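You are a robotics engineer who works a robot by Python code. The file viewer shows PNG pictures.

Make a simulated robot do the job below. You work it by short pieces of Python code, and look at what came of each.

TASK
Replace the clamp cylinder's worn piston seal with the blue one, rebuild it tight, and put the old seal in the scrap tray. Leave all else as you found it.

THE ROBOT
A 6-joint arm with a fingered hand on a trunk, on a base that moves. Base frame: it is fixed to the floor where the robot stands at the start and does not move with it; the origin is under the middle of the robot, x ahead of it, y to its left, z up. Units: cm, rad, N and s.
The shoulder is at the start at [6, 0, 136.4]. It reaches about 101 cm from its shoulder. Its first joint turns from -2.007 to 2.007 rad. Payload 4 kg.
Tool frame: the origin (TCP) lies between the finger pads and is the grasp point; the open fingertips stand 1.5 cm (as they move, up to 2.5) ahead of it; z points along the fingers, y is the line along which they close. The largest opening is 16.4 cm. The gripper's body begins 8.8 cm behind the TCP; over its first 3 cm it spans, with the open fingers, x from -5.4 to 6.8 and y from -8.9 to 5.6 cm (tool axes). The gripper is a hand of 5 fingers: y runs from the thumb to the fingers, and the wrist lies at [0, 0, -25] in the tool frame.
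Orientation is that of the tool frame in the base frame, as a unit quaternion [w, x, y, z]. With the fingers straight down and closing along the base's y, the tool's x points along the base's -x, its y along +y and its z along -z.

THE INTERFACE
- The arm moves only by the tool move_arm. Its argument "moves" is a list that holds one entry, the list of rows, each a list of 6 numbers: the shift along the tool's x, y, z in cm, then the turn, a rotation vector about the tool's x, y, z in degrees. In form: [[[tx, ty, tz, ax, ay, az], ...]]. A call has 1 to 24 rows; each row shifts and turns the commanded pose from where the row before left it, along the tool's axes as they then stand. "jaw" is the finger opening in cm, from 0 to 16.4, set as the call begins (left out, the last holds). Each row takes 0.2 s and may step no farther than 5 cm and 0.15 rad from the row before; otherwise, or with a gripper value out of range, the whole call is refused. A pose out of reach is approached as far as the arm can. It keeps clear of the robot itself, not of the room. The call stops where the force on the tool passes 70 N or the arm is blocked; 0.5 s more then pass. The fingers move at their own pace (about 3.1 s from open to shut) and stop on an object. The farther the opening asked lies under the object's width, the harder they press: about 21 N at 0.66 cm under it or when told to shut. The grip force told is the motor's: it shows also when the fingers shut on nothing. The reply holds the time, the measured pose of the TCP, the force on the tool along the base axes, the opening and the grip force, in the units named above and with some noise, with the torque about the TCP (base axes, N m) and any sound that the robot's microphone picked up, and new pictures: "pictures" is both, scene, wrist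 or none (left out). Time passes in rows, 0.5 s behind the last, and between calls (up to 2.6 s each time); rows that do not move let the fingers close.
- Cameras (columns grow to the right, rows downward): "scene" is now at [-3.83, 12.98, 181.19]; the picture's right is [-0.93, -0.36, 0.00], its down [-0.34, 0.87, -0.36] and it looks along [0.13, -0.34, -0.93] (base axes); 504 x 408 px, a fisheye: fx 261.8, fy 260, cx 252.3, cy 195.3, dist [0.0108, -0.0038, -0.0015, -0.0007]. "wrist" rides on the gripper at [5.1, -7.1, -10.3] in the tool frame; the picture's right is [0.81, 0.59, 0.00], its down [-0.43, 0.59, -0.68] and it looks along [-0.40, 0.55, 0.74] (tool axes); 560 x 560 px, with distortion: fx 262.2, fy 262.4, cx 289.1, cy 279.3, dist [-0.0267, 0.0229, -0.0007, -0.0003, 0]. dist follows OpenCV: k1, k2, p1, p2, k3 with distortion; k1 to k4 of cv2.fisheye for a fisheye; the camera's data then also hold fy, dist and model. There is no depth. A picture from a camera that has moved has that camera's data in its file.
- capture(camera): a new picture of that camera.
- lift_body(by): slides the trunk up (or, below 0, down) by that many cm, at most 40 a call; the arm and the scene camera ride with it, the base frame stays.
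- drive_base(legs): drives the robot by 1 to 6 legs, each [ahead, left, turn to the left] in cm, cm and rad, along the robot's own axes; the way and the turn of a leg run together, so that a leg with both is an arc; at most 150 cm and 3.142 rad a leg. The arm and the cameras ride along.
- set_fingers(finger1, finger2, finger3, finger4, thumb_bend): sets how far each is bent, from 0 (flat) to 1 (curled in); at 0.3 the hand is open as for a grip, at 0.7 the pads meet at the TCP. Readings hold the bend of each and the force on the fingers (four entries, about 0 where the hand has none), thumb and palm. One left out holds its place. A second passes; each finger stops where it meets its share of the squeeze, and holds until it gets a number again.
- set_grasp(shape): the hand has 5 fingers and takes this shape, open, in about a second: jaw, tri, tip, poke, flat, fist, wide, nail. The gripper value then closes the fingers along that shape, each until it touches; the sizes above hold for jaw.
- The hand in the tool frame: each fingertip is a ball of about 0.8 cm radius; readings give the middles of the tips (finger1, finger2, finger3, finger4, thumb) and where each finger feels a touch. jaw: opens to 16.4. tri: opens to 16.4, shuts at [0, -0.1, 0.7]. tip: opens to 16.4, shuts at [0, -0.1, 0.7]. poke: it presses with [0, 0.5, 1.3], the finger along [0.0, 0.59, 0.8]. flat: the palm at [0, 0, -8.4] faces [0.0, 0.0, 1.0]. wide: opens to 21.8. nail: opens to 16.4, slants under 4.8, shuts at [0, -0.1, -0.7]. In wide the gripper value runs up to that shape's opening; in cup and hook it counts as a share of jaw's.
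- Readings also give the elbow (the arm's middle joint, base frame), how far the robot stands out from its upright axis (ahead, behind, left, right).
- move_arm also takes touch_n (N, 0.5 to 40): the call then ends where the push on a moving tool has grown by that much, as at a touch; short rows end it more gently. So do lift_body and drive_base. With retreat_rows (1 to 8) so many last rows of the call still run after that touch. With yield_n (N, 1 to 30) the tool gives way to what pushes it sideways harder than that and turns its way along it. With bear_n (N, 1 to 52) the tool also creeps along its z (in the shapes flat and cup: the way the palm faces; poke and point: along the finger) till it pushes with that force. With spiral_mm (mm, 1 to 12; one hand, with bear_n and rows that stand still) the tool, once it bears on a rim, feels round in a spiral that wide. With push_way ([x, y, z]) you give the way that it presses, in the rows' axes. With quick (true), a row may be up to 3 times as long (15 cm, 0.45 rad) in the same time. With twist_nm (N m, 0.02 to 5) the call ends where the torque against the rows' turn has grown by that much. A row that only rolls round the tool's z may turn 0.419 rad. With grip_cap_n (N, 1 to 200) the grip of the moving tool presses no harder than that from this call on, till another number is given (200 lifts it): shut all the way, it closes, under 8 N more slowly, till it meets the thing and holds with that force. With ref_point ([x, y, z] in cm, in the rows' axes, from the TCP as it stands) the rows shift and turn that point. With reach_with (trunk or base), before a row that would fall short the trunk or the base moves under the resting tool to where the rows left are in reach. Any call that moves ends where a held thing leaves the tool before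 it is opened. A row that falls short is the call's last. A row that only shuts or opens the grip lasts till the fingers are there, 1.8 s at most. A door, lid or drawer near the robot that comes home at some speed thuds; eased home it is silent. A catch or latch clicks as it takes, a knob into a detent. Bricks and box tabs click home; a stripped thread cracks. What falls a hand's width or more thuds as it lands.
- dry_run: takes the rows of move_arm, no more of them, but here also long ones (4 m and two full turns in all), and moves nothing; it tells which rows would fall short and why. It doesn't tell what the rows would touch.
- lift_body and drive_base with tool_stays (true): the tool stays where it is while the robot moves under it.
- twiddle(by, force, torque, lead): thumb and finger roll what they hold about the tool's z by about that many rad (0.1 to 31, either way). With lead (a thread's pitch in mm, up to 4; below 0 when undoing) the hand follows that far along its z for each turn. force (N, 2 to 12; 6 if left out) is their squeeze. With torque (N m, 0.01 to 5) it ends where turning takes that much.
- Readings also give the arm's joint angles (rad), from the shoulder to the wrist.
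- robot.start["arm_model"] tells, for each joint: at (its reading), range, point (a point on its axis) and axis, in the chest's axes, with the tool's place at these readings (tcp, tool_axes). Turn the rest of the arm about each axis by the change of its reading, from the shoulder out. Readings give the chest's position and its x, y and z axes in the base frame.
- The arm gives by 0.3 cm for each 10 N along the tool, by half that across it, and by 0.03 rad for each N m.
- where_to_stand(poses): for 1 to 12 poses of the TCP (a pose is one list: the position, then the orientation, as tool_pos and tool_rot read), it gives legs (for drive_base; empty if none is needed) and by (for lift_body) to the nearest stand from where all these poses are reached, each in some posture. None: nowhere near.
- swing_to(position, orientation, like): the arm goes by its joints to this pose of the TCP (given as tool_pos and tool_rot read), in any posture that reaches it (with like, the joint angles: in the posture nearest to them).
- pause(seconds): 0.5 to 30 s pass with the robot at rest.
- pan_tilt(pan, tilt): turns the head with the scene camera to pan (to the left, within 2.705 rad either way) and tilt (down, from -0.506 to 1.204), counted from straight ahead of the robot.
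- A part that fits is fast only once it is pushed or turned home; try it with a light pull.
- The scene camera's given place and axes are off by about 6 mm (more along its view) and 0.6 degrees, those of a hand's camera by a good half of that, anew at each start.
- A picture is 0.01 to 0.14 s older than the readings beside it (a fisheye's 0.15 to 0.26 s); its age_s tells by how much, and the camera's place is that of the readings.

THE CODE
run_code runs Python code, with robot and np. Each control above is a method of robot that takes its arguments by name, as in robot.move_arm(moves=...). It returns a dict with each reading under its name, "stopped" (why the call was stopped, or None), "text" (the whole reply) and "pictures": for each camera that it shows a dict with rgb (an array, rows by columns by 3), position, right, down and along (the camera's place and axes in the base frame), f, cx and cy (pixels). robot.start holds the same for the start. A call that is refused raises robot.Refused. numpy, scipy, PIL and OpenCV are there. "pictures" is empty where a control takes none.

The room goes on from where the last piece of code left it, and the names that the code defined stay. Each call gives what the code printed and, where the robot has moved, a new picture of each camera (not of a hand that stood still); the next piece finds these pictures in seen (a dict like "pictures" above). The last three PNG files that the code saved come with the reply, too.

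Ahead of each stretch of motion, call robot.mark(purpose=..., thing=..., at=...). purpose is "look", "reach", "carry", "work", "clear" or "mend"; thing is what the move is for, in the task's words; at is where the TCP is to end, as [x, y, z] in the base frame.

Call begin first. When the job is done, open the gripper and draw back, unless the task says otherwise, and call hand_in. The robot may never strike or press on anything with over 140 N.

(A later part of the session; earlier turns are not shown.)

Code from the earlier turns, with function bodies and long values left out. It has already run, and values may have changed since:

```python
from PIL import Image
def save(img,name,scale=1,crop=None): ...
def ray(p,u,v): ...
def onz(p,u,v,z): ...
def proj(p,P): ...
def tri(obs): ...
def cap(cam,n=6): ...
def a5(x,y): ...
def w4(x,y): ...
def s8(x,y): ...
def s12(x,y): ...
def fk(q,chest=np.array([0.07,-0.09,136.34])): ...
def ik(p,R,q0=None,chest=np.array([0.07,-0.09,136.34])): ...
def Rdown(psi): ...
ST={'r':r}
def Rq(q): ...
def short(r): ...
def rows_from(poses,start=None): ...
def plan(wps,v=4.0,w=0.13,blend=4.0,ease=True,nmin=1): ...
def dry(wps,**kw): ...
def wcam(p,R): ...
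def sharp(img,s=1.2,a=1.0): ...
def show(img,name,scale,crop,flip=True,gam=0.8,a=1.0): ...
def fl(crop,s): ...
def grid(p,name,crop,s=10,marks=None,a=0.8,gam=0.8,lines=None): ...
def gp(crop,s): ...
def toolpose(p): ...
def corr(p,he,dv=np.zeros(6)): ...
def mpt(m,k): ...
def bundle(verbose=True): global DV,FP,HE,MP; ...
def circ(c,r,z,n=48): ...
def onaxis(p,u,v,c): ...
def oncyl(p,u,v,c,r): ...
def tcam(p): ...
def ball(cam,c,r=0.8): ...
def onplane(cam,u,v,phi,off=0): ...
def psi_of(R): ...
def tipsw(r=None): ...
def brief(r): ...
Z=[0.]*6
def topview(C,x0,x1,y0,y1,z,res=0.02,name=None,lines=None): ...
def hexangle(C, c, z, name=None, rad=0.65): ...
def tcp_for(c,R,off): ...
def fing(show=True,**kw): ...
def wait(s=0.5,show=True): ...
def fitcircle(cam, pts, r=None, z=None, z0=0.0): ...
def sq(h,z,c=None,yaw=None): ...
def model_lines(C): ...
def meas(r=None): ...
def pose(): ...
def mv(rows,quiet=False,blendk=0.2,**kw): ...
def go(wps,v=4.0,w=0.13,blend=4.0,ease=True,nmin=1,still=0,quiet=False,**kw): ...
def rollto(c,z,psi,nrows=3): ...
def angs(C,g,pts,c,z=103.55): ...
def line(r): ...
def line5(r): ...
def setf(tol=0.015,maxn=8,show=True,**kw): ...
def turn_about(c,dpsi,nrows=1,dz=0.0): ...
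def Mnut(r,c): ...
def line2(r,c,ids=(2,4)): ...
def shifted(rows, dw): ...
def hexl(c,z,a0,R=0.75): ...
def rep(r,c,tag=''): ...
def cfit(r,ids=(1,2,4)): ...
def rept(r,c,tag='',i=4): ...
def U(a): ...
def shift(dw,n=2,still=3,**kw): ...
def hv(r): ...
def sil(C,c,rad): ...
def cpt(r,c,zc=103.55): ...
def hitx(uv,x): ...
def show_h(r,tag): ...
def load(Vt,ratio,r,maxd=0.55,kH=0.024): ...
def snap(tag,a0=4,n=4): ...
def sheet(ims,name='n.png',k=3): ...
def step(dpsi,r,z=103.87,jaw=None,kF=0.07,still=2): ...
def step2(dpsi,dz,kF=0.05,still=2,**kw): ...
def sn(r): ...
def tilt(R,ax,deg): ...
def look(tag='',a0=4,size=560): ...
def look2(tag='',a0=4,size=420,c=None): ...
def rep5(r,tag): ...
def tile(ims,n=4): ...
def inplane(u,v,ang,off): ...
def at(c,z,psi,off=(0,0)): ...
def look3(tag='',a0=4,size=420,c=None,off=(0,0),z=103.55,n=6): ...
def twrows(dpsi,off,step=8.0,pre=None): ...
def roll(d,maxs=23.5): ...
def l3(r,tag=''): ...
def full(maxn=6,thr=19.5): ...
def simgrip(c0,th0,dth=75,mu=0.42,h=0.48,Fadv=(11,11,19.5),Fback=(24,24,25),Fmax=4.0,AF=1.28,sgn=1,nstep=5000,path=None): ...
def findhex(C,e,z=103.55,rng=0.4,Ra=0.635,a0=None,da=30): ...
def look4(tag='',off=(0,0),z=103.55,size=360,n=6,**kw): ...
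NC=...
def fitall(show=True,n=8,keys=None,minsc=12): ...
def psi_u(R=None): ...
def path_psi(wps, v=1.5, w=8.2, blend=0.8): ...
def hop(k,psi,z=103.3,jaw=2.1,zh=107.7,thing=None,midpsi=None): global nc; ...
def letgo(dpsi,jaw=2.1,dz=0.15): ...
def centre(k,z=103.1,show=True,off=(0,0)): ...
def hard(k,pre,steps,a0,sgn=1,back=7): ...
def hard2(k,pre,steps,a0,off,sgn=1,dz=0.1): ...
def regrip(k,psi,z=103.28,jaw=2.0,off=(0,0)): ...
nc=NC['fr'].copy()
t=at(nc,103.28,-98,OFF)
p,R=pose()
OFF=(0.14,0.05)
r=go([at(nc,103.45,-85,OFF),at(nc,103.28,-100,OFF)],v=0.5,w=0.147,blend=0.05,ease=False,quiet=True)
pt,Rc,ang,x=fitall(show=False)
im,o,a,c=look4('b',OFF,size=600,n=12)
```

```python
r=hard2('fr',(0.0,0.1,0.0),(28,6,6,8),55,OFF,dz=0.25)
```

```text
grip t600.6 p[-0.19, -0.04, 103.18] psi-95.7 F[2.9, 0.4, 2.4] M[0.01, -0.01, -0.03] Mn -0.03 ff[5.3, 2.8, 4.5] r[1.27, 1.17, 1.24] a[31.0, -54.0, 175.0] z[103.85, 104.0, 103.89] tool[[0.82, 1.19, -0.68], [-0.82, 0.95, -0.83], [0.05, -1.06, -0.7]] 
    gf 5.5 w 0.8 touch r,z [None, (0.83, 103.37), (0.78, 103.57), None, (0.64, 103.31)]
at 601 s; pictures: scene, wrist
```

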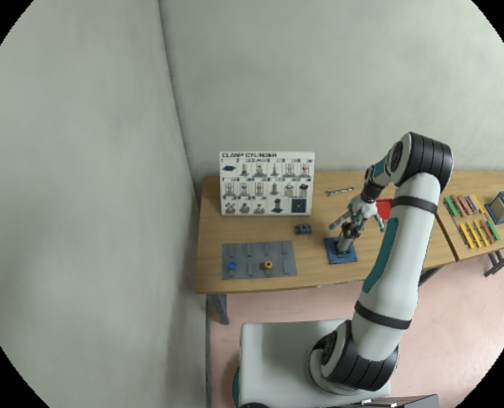

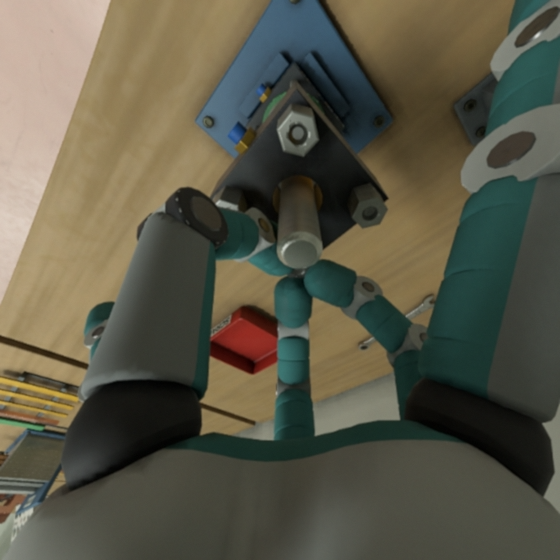

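```python
r=mv([[0,0.04,-0.06,0,0,2],[0,0.04,-0.05,0,0,2]]+[Z]*7,quiet=True);l3(r,'up');r=full(2,18);rad,zz,F=rep5(r,'grip')
def hard3(steps,a0,off,sgn=1,dz=0.1):
    r=ST['r'];F=np.array(r['force']);ims=[]
    for i,a in enumerate(steps):
        if r['stopped'] or r['grip_width']<0.5 or np.hypot(*F[:2])>7 or r['grasp_force']<15: break
        r=mv(twrows(sgn*a,off,7.1 if i==0 else 4.1,pre=[0,0,dz] if i==0 else None),quiet=True);rad,zz,F=rep5(r,'tw');ims.append(look3('tw',a0=a0,off=off))
    if ims: sheet(ims,k=4)
    return r
r=hard3((33,6,6,8),55,OFF,dz=0.3)
```

```text
up t602.9 p[-0.11, -0.05, 103.17] psi-100 F[0.6, -0.4, 0.5] Mz-0.01 w0.73 gf19.9 ff[10.9, 7.9, 15.0] 
grip t602.9 p[-0.11, -0.05, 103.17] psi-99.7 F[0.6, -0.4, 0.5] M[-0.02, -0.02, -0.01] Mn -0.009 ff[10.9, 7.9, 15.0] r[1.27, 1.2, 1.16] a[27.0, -52.0, 171.0] z[103.88, 103.91, 103.87] tool[[0.82, 1.12, -0.71], [-0.75, 0.98, -0.75], [0.05, -1.06, -0.7]] 
    gf 19.9 w 0.73 touch r,z [None, (0.83, 103.29), (0.73, 103.29), None, (0.62, 103.17)]
tw t604.3 p[0.06, -0.07, 103.34] psi-66.6 F[-1.7, -0.8, 6.6] M[0.0, -0.02, -0.12] Mn -0.122 ff[15.9, 10.9, 22.3] r[1.38, 1.44, 1.03] a[43.0, -32.0, -152.0] z[104.05, 104.15, 104.22] tool[[0.54, 1.27, -0.71], [-1.1, 0.79, -0.81], [0.01, -1.06, -0.88]] 
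    gf 20.9 w 0.76 touch r,z [None, (0.88, 103.38), (0.72, 103.44), None, (0.64, 103.58)]
tw t605.0 p[0.07, -0.12, 103.34] psi-60.9 F[-1.3, 0.1, 7.1] M[0.0, -0.03, -0.2] Mn -0.201 ff[16.5, 12.5, 23.1] r[1.33, 1.47, 1.06] a[47.0, -28.0, -144.0] z[104.05, 104.15, 104.22] tool[[0.54, 1.27, -0.71], [-1.1, 0.79, -0.81], [0.01, -1.06, -0.88]] 
    gf 21.0 w 0.8 touch r,z [None, (0.9, 103.34), (0.68, 103.44), None, (0.67, 103.39)]
tw t605.9 p[-0.08, -0.12, 103.27] psi-54.9 F[-1.0, -0.9, 7.1] M[0.02, -0.01, -0.21] Mn -0.21 ff[19.2, 12.7, 23.4] r[1.24, 1.33, 1.19] a[58.0, -25.0, -143.0] z[103.98, 104.08, 104.15] tool[[0.54, 1.27, -0.71], [-1.1, 0.79, -0.81], [0.01, -1.06, -0.88]] 
    gf 21.2 w 0.81 touch r,z [None, (0.91, 103.26), (0.69, 103.45), None, (0.53, 103.45)]
tw t606.8 p[0.14, -0.07, 103.3] psi-46.9 F[0.8, -2.5, 7.6] M[-0.01, 0.02, 0.02] Mn 0.017 ff[18.3, 9.6, 22.1] r[1.51, 1.4, 1.06] a[82.0, 25.0, -130.0] z[104.04, 104.1, 103.96] tool[[1.09, 1.12, -0.75], [-0.29, 1.27, -0.8], [0.01, -1.11, -0.66]] 
    gf 20.8 w 0.79 touch r,z [None, (0.93, 103.42), (0.7, 103.46), None, (0.57, 103.25)]
at 607 s; pictures: scene, wrist, n.png
```

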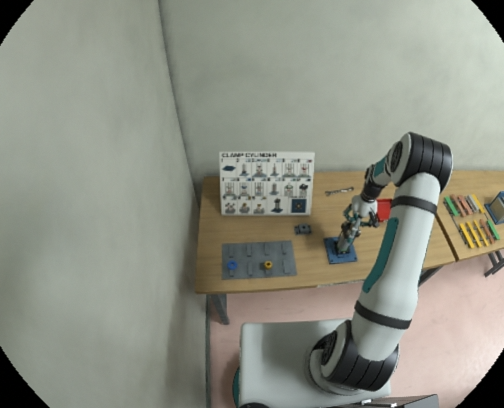

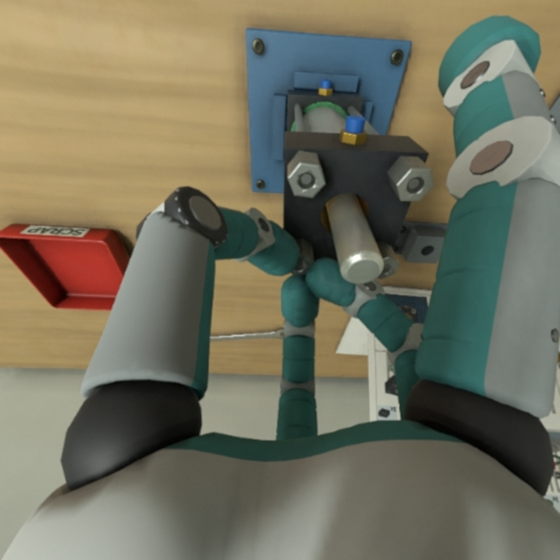

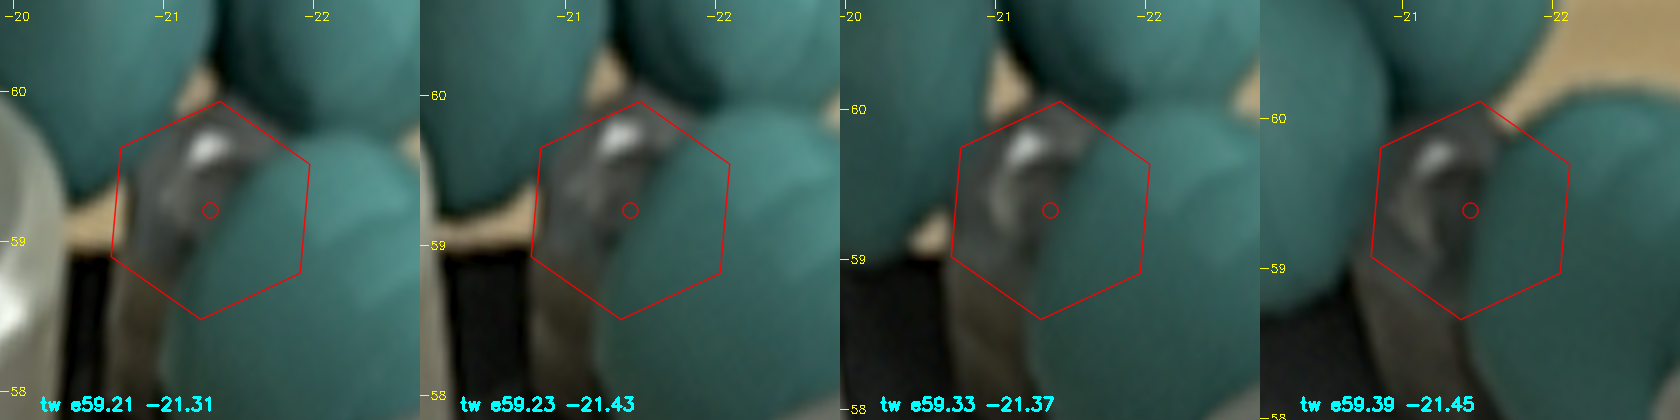

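```python
r=letgo(-4)
im,o,a,c=look4('fr',(0,0),z=103.55);print(o,a,c);Image.fromarray(im).save('a.png')
OFF=(0.16,0.03);nc=NC['nl'].copy();t=at(nc,103.32,-58,OFF);p,R=pose()
robot.mark(purpose='reach',thing='near-left nut',at=list(map(float,t[0])))
r=go([(np.array([p[0],p[1],107.6]),Rdown(-55)),at(nc,107.7,-57,OFF),t],v=1.6,w=0.145,blend=0.7,quiet=True,still=1);l3(r,'down')
im,o,a,c=look4('b',OFF);print(o,a,c)
d=np.clip(o-OFF,-0.15,0.15)
r=hard2('nl',(d[0],d[1],0.0),(28,12,14,12),a,OFF,dz=0.12)
```

```text
open t609.3 p[0.09, -0.14, 103.12] psi-51 F[-0.6, 0.0, -1.0] Mz-0.01 w2.02 gf0.1 ff[0.0, 0.0, 0.0] 
[0.07176703 0.00703409] 56 [ 59.39901929 -21.36097131]
down t611.8 p[-0.17, -0.06, 102.96] psi-58 F[-0.1, 0.3, 1.3] Mz0.02 w2.02 gf0.0 ff[0.0, 1.7, 0.1] 
[-0.06067482  0.08002622] 36 [ 54.72141591 -17.44148254]
grip t615.5 p[0.03, -0.11, 103.23] psi-53.5 F[-3.5, 1.1, 3.4] M[-0.01, -0.01, -0.03] Mn -0.034 ff[12.4, 9.6, 19.3] r[1.31, 1.13, 1.21] a[68.0, -9.0, -138.0] z[103.9, 104.02, 104.03] tool[[0.8, 1.15, -0.67], [-0.7, 0.83, -0.8], [0.0, -1.17, -0.79]] 
    gf 20.9 w 0.72 touch r,z [None, (0.83, 103.38), (0.59, 103.42), None, (0.69, 103.35)]
tw t616.7 p[0.23, -0.05, 103.08] psi-25.9 F[-3.5, 1.2, 5.3] M[0.04, -0.04, -0.07] Mn -0.069 ff[17.2, 9.3, 20.1] r[1.29, 1.25, 1.07] a[82.0, 10.0, -106.0] z[103.76, 103.89, 103.79] tool[[0.64, 1.17, -0.68], [-0.78, 0.67, -0.82], [0.05, -1.11, -0.71]] 
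    gf 21.6 w 0.68 touch r,z [None, (0.81, 103.06), (0.64, 103.16), None, (0.7, 103.27)]
tw t617.8 p[0.28, -0.05, 103.07] psi-14.0 F[-0.2, 1.0, 4.6] M[0.03, 0.03, -0.2] Mn -0.197 ff[17.4, 10.4, 21.0] r[1.41, 1.27, 1.11] a[91.0, 19.0, -92.0] z[103.74, 103.89, 103.78] tool[[0.65, 1.34, -0.67], [-0.78, 0.67, -0.82], [0.05, -1.11, -0.71]] 
    gf 21.0 w 0.72 touch r,z [None, (0.94, 103.08), (0.64, 103.16), None, (0.59, 103.15)]
tw t618.9 p[0.23, -0.07, 103.12] psi-0.2 F[1.3, -0.2, 6.0] M[0.05, 0.02, -0.17] Mn -0.17 ff[20.0, 11.2, 19.5] r[1.34, 1.23, 1.19] a[111.0, 35.0, -82.0] z[103.67, 103.91, 103.83] tool[[0.72, 1.32, -0.55], [-0.77, 0.78, -0.79], [0.05, -1.11, -0.71]] 
    gf 20.5 w 0.71 touch r,z [None, (0.97, 103.09), (0.66, 103.17), None, (0.61, 103.23)]
tw t619.9 p[0.27, -0.05, 103.19] psi12.3 F[0.8, 1.4, 6.4] M[-0.05, 0.03, -0.1] Mn -0.096 ff[21.6, 7.6, 21.5] r[1.1, 1.28, 1.24] a[143.0, 78.0, -68.0] z[103.96, 103.99, 103.9] tool[[0.97, 0.94, -0.76], [-0.26, 1.28, -0.8], [0.05, -1.11, -0.71]] 
    gf 21.3 w 0.7 touch r,z [None, (0.94, 103.37), (0.86, 103.57), None, (0.71, 103.22)]
at 620 s; pictures: scene, wrist, a.png, n.png
```

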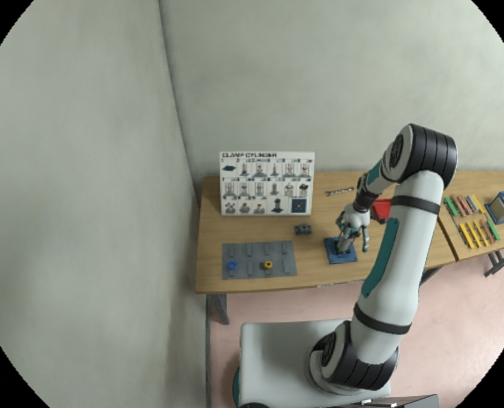

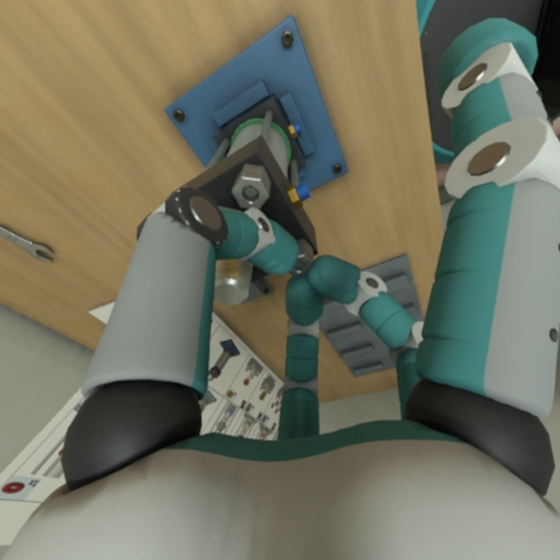

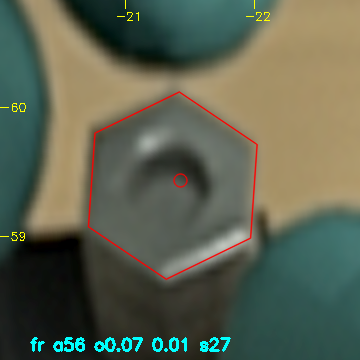

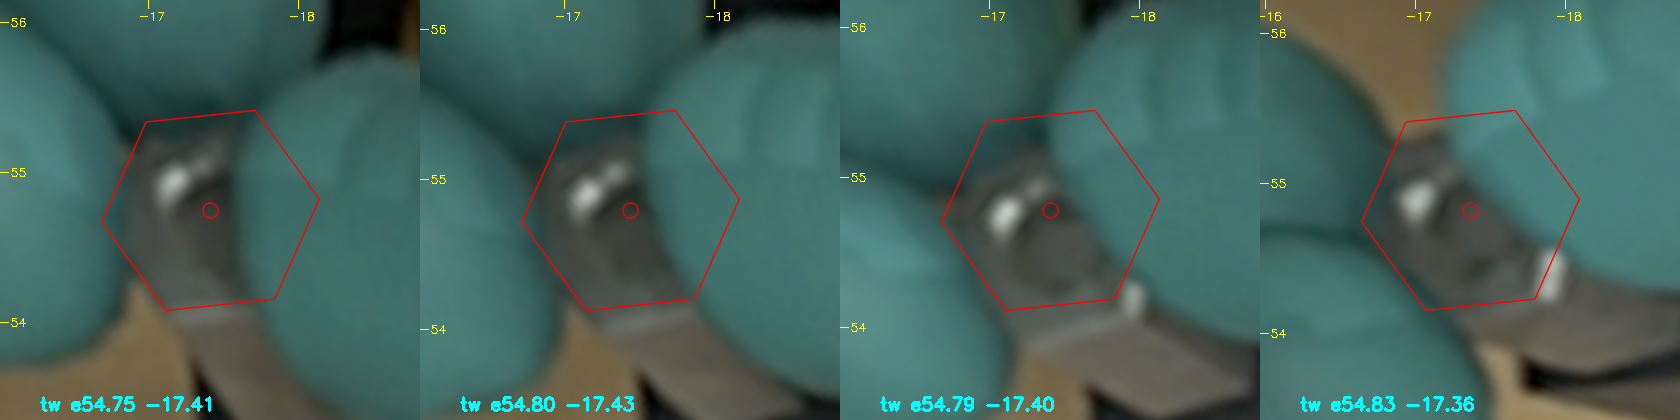

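```python
OFF=(0.08,0.0)
r=regrip('nl',-58,z=103.35,off=OFF)
im,o,a,c=look4('b',OFF);print(o,a,c);Image.fromarray(im).save('a.png')
d=np.clip(o-OFF,-0.15,0.15)
r=hard2('nl',(d[0],d[1],0.0),(35,14,10,9),a,OFF,dz=0.1)
```

```text
back t624.4 p[-0.05, -0.03, 103.2] psi-58 F[0.5, -0.2, -0.5] Mz0.0 w2.01 gf0.0 ff[0.0, 0.1, 0.0] 
[-0.06818035  0.04942265] 42 [ 54.77080438 -17.48396086]
grip t628.0 p[0.0, 0.05, 103.22] psi-53.8 F[-2.5, -0.4, 3.4] M[-0.03, 0.02, -0.01] Mn -0.009 ff[11.7, 10.3, 20.2] r[1.31, 1.15, 1.14] a[71.0, -2.0, -143.0] z[103.85, 103.92, 103.87] tool[[0.7, 1.05, -0.64], [-0.75, 0.88, -0.7], [-0.06, -1.17, -0.65]] 
    gf 20.9 w 0.76 touch r,z [None, (0.77, 103.3), (0.65, 103.31), None, (0.61, 103.22)]
tw t629.4 p[0.13, 0.03, 103.36] psi-19.3 F[-0.1, 2.3, 4.7] M[0.06, 0.04, -0.12] Mn -0.117 ff[17.8, 8.9, 18.7] r[1.47, 1.25, 1.11] a[92.0, 19.0, -100.0] z[104.07, 104.13, 104.01] tool[[0.64, 1.3, -0.71], [-0.86, 0.71, -0.77], [-0.06, -1.17, -0.65]] 
    gf 20.7 w 0.78 touch r,z [None, (0.84, 103.36), (0.64, 103.4), None, (0.79, 103.39)]
tw t630.6 p[0.18, 0.0, 103.39] psi-5.5 F[3.5, 1.9, 6.7] M[0.06, 0.06, -0.17] Mn -0.167 ff[20.2, 10.0, 20.5] r[1.42, 1.27, 1.09] a[93.0, 30.0, -84.0] z[104.0, 104.16, 104.15] tool[[0.39, 1.39, -0.61], [-0.86, 0.71, -0.77], [-0.04, -1.09, -0.76]] 
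    gf 21.1 w 0.72 touch r,z [None, (0.96, 103.23), (0.56, 103.45), None, (0.6, 103.47)]
tw t631.7 p[0.13, 0.03, 103.38] psi4.6 F[2.7, 3.9, 1.8] M[-0.03, 0.07, -0.04] Mn -0.036 ff[12.4, 0.0, 10.0] r[1.24, 0.94, 0.8] a[122.0, 58.0, -79.0] z[104.04, 104.35, 104.42] tool[[0.7, 1.08, -0.66], [-0.43, 0.73, -0.97], [0.04, -0.81, -1.04]] 
    gf 21.1 w 0.67 touch r,z [None, (0.94, 103.47), None, None, (0.57, 103.67)]
tw t632.6 p[-0.16, 0.04, 103.35] psi4.7 F[-2.3, 3.0, 2.9] M[-0.05, -0.01, 0.02] Mn 0.016 ff[0.0, 0.0, 0.1] r[0.96, 0.91, 0.15] a[-163.0, 117.0, -145.0] z[104.59, 104.41, 104.69] tool[[0.79, -0.26, -1.24], [0.2, 0.79, -1.06], [-0.02, -0.13, -1.34]] stopped in row 1: the held thing left the tool; the commanded pose is now the measured one
    gf 21.0 w 0.0 touch r,z [None, None, None, None, None]
at 633 s; pictures: scene, wrist, a.png, n.png
```

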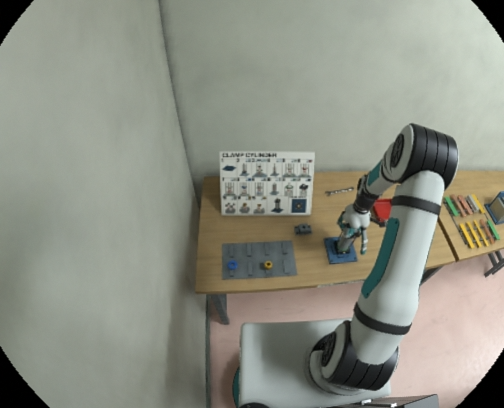

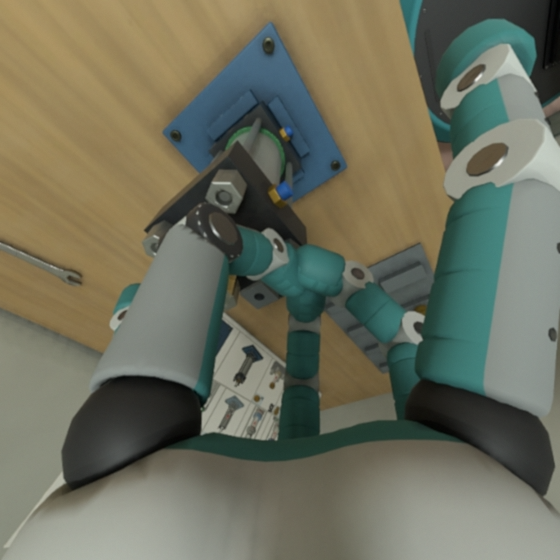

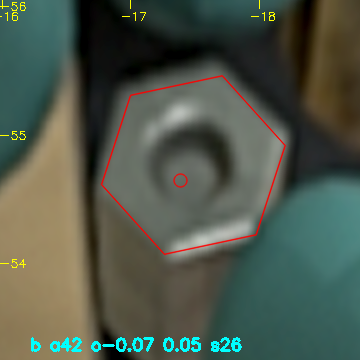

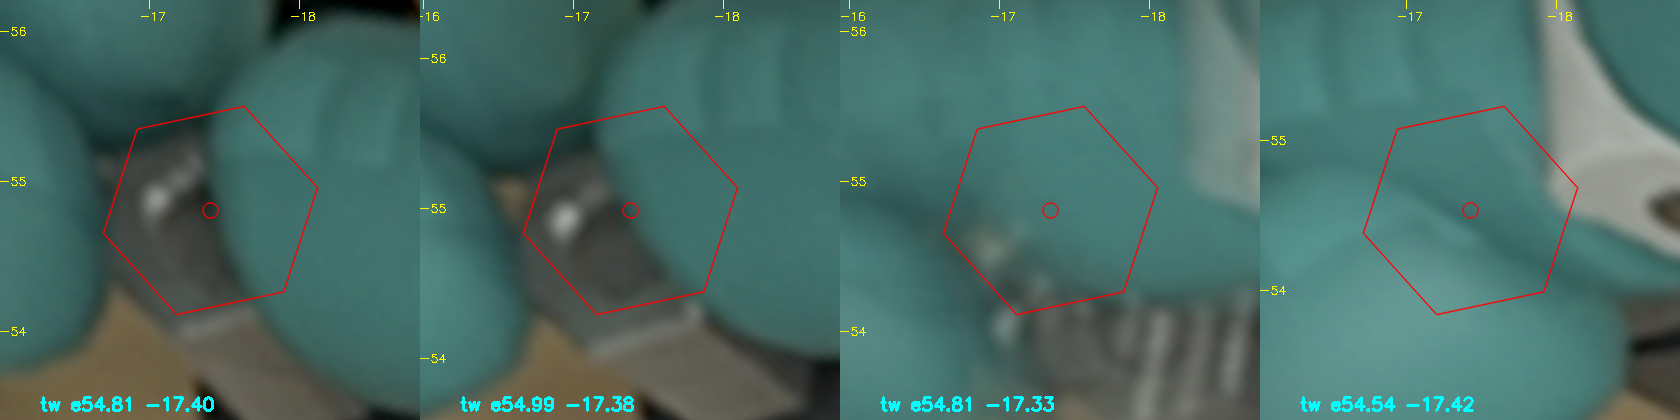

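```python
W=cap('wrist',12);C=corr(W,HE)
grid(C,'w.png',(130,90,380,340),s=4,gam=0.6,a=1.0,lines=model_lines(C))
for nm,uv,z in (('nr',(224,196),103.55),('fr',(153,243),103.55)):
    print(nm,onz(C,*uv,z).round(2),NC[nm])
print(meas()[0],tipsw().round(2))
```

```text
nr [ 55.06 -22.16 103.55] [ 54.97 -21.66]
fr [ 59.32 -22.12 103.55] [ 59.26 -21.38]
[ 54.56 -17.34 103.35] [[ 45.9  -20.9  102.87]
 [ 53.8  -17.66 104.59]
 [ 54.3  -16.57 104.41]
 [ 63.64 -19.44 102.85]
 [ 54.6  -17.47 104.69]]
at 633 s; pictures: w.png
```

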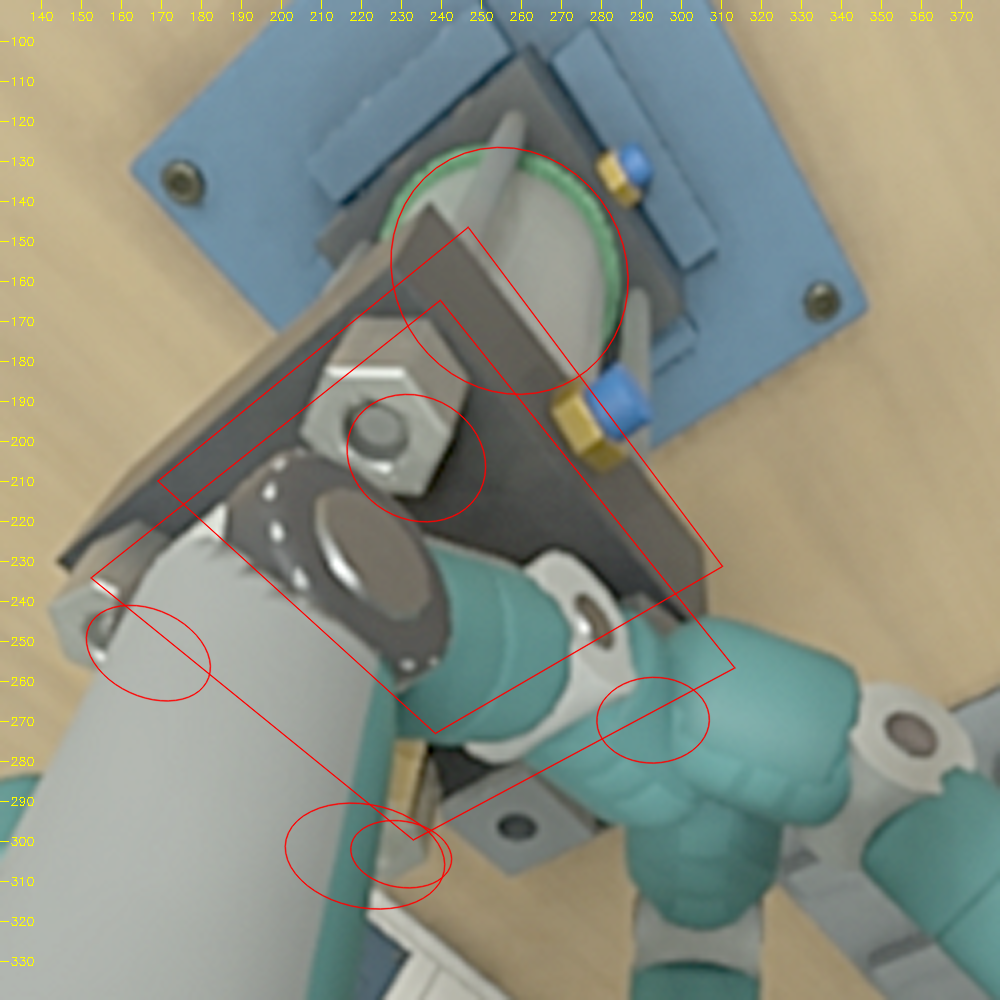

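```python
ST['cmd']=meas();p,R=pose()
robot.mark(purpose='mend',thing='clamp cylinder',at=[float(p[0]),float(p[1]+0.7),104.0])
r=go([(p+[-0.1,0.7,0.05],R),(p+[-0.1,0.7,0.7],R)],v=0.2,blend=0.1,quiet=True);l3(r,'ease')
OFF=(0.1,0.0)
robot.mark(purpose='reach',thing='near-left nut',at=[float(nc[0]),float(nc[1]),103.25])
r=go([at(nc,104.1,-30,OFF),at(nc,103.8,-50,OFF),at(nc,103.27,-58,OFF)],v=0.5,w=0.147,blend=0.1,ease=False,quiet=True,jaw=2.0,still=1);l3(r,'back')
pt,Rc,ang,x=fitall(show=False);print(pt.round(2),ang,x.round(2),(Rc.T@np.array([*(nc-pt[:2]),0])).round(2))
im,o,a,c=look4('b',OFF,size=500);print(o,a,c);Image.fromarray(im).save('a.png')
```

```text
ease t634.7 p[-0.11, 0.74, 103.85] psi5 F[-0.4, -0.1, 0.7] Mz0.01 w0.0 gf21.2 ff[0.1, 0.0, 0.1] 
back t636.7 p[0.1, -0.37, 103.08] psi-58 F[0.3, -0.5, 0.6] Mz-0.03 w1.93 gf0.1 ff[0.0, 1.0, 0.1] 
[ 54.78 -17.59 103.1 ] {'nr': 34, 'nl': 46, 'fl': 2, 'fr': 56} [ 0.13 -0.03  0.03] [ 0.21  0.06 -0.  ]
[0.23353708 0.01294115] 48 [ 54.79533613 -17.42159098]
at 637 s; pictures: scene, wrist, a.png
```

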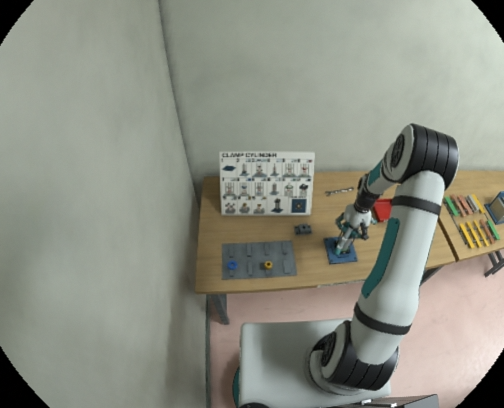

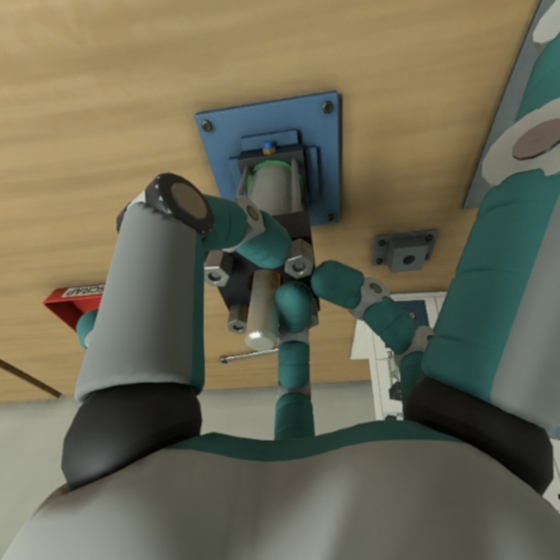

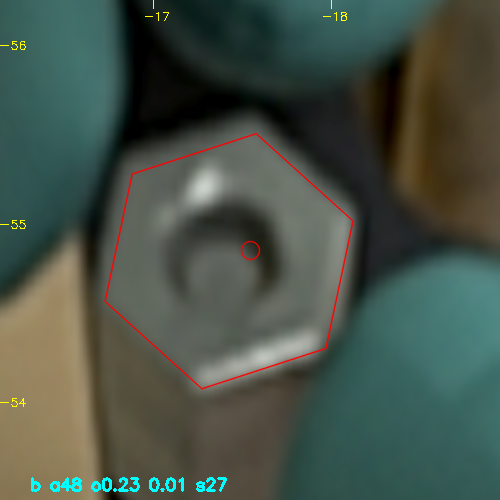

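```python
def shut(pre,off,sgn=1):
    r=mv([list(pre)+[0,0,0]]+[Z]*4+twrows(sgn*3,off,1.6)+[Z]*5,jaw=0.0,quiet=True)
    if r['grasp_force']<9:
        r=mv([[0,0,-0.06,0,0,sgn*1.5]]*2+[Z]*7,quiet=True);up=0.12
    else: up=0
    r=full(2,18);l3(r,'grip');return r,up
robot.mark(purpose='work',thing='near-left nut (undo)',at=[float(nc[0]),float(nc[1]),103.2])
r,up=shut((0.1,0.0,0.0),OFF)
if r['grasp_force']>15:
    p0=psi_u();r=mv(twrows(-18-p0,OFF,8.0,pre=[0,0,0.12+up])+twrows(31,OFF,16),quiet=True);rad,zz,F=rep5(r,'tw')
    sheet([look3('tw',a0=48,off=OFF)],k=1)
```

```text
grip t639.5 p[0.11, -0.16, 103.1] psi-55 F[-0.6, 1.9, 2.6] Mz-0.01 w0.88 gf21.2 ff[11.5, 9.2, 15.9] 
tw t641.4 p[0.31, -0.07, 103.13] psi12.9 F[2.5, 1.9, 3.0] M[0.08, -0.04, -0.23] Mn -0.222 ff[24.0, 0.0, 26.3] r[1.07, 0.81, 0.98] a[112.0, 45.0, -62.0] z[103.89, 104.39, 104.22] tool[[0.45, 1.2, -0.76], [-0.41, 0.57, -1.26], [0.02, -0.81, -1.09]] 
    gf 21.2 w 0.75 touch r,z [None, (0.71, 103.33), None, None, (1.07, 103.84)]
at 641 s; pictures: scene, wrist, n.png
```

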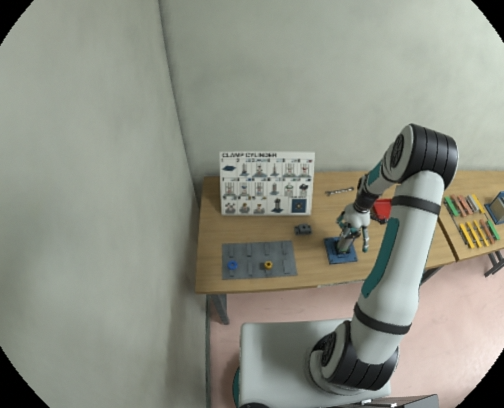

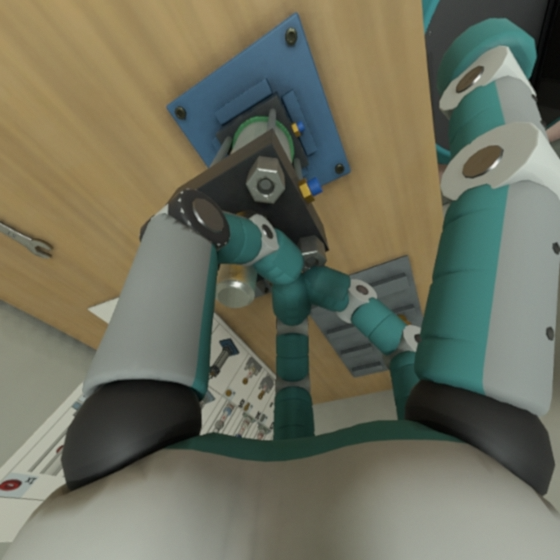

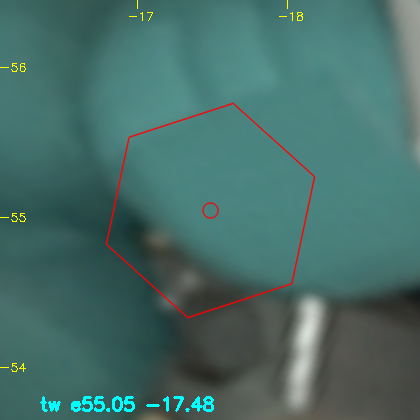

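```python
print(ST['r']['text'])
W=cap('wrist',6);S=cap('scene',6)
from PIL import Image
Image.fromarray(W['rgb']).resize((1120,1120),Image.LANCZOS).save('w.png');Image.fromarray(S['rgb']).resize((1008,816),Image.LANCZOS).save('s.png')
```

```text
time_s: 641.4
tool_pos: [55.03, -17.45, 103.13]
tool_rot: [0.003, -0.112, 0.994, 0.001]
force: [2.5, 1.9, 3.0]
moment: [0.08, -0.04, -0.23]
grip_width: 0.75
grasp_force: 21.2
shape: nail
bend: [0.27, 0.74, 0.77, 0.27, 0.97]
finger forces: [0.0, 24.0, 0.0, 0.1, 26.3, 0.0]
fingertips: [[8.85, -2.89, 0.51], [0.45, 1.2, -0.76], [-0.41, 0.57, -1.26], [-8.87, -2.86, 0.48], [0.02, -0.81, -1.09]]
touch: [-, [0.33, 0.63, -0.2], -, -, [0.14, -1.06, -0.71]]
joint angles: [0.346, 0.731, 0.0, 1.836, 0.012, 0.567, -2.15]
elbow: [30.69, -9.33, 160.0]
joints allow a turn about the tool's z of: [5.061, -0.873]
trunk travel left (down, up): [-89.2, 9.8]
robot x, y, heading: [0.5, -0.26, -0.003]
stands out: [65.4, 30.8, 30.8, 30.8]
chest position: [0.29, 0.01, 136.47]
chest axes: [[1.0, 0.0001, -0.0018], [-0.0001, 1.0, -0.0005], [0.0018, 0.0005, 1.0]]
head pan, tilt: [-0.002, 0.848]
stops so far: 2, the hardest at 118 N
at 641 s; pictures: w.png, s.png
```

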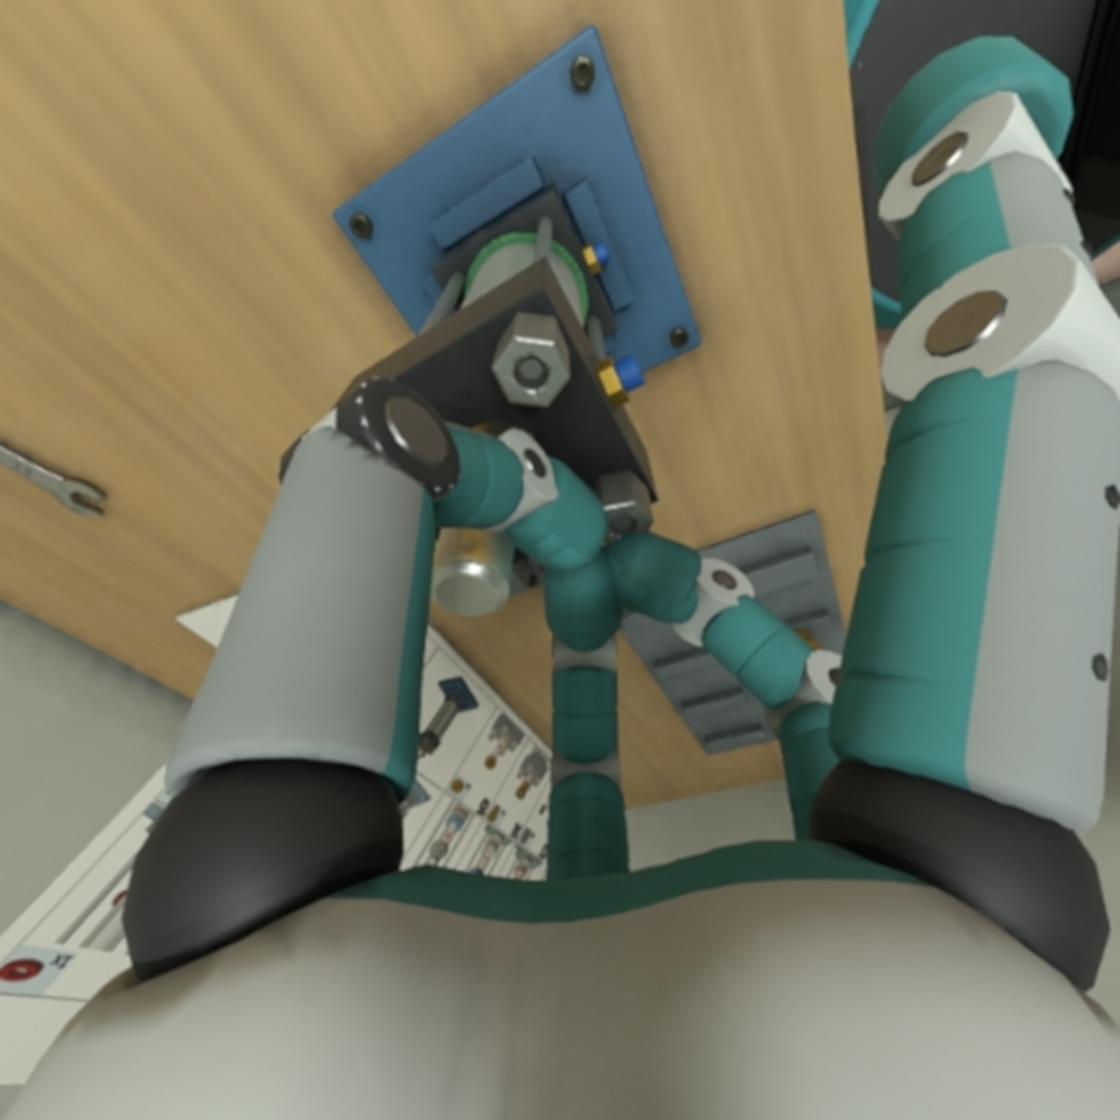

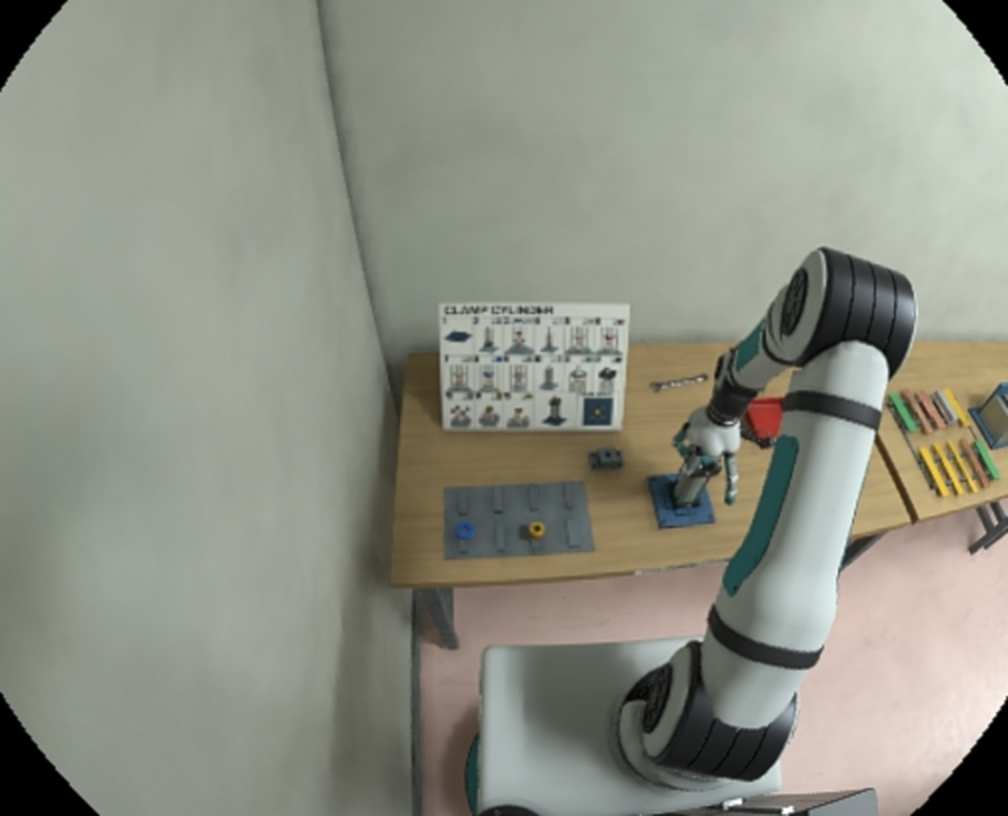

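```python
robot.mark(purpose='mend',thing='near-left nut (release, let the cylinder settle)',at=[54.75,-17.4,103.4])
ST['cmd']=meas()
r=mv([[0,0,0,0,0,4],[0,0,0,0,0,4],[0,0,0,0,0,4],[0,0,-0.15,0,0,3],[0,0,-0.15,0,0,0],Z],jaw=2.1,quiet=True);l3(r,'open')
pt,Rc,ang,x=fitall();print(pt,ang,x)
```

```text
open t643.9 p[0.03, -0.13, 103.13] psi-2 F[0.6, -0.3, -0.8] Mz-0.04 w2.17 gf0.1 ff[0.1, 0.0, 0.0] 
[ 55.01131897 -17.2337398  102.82667539] {'nr': 20, 'nl': 50, 'fl': 44, 'fr': 30} [-0.21386196 -0.20298265  0.36565665]
at 644 s; pictures: scene, wrist, n.png
```

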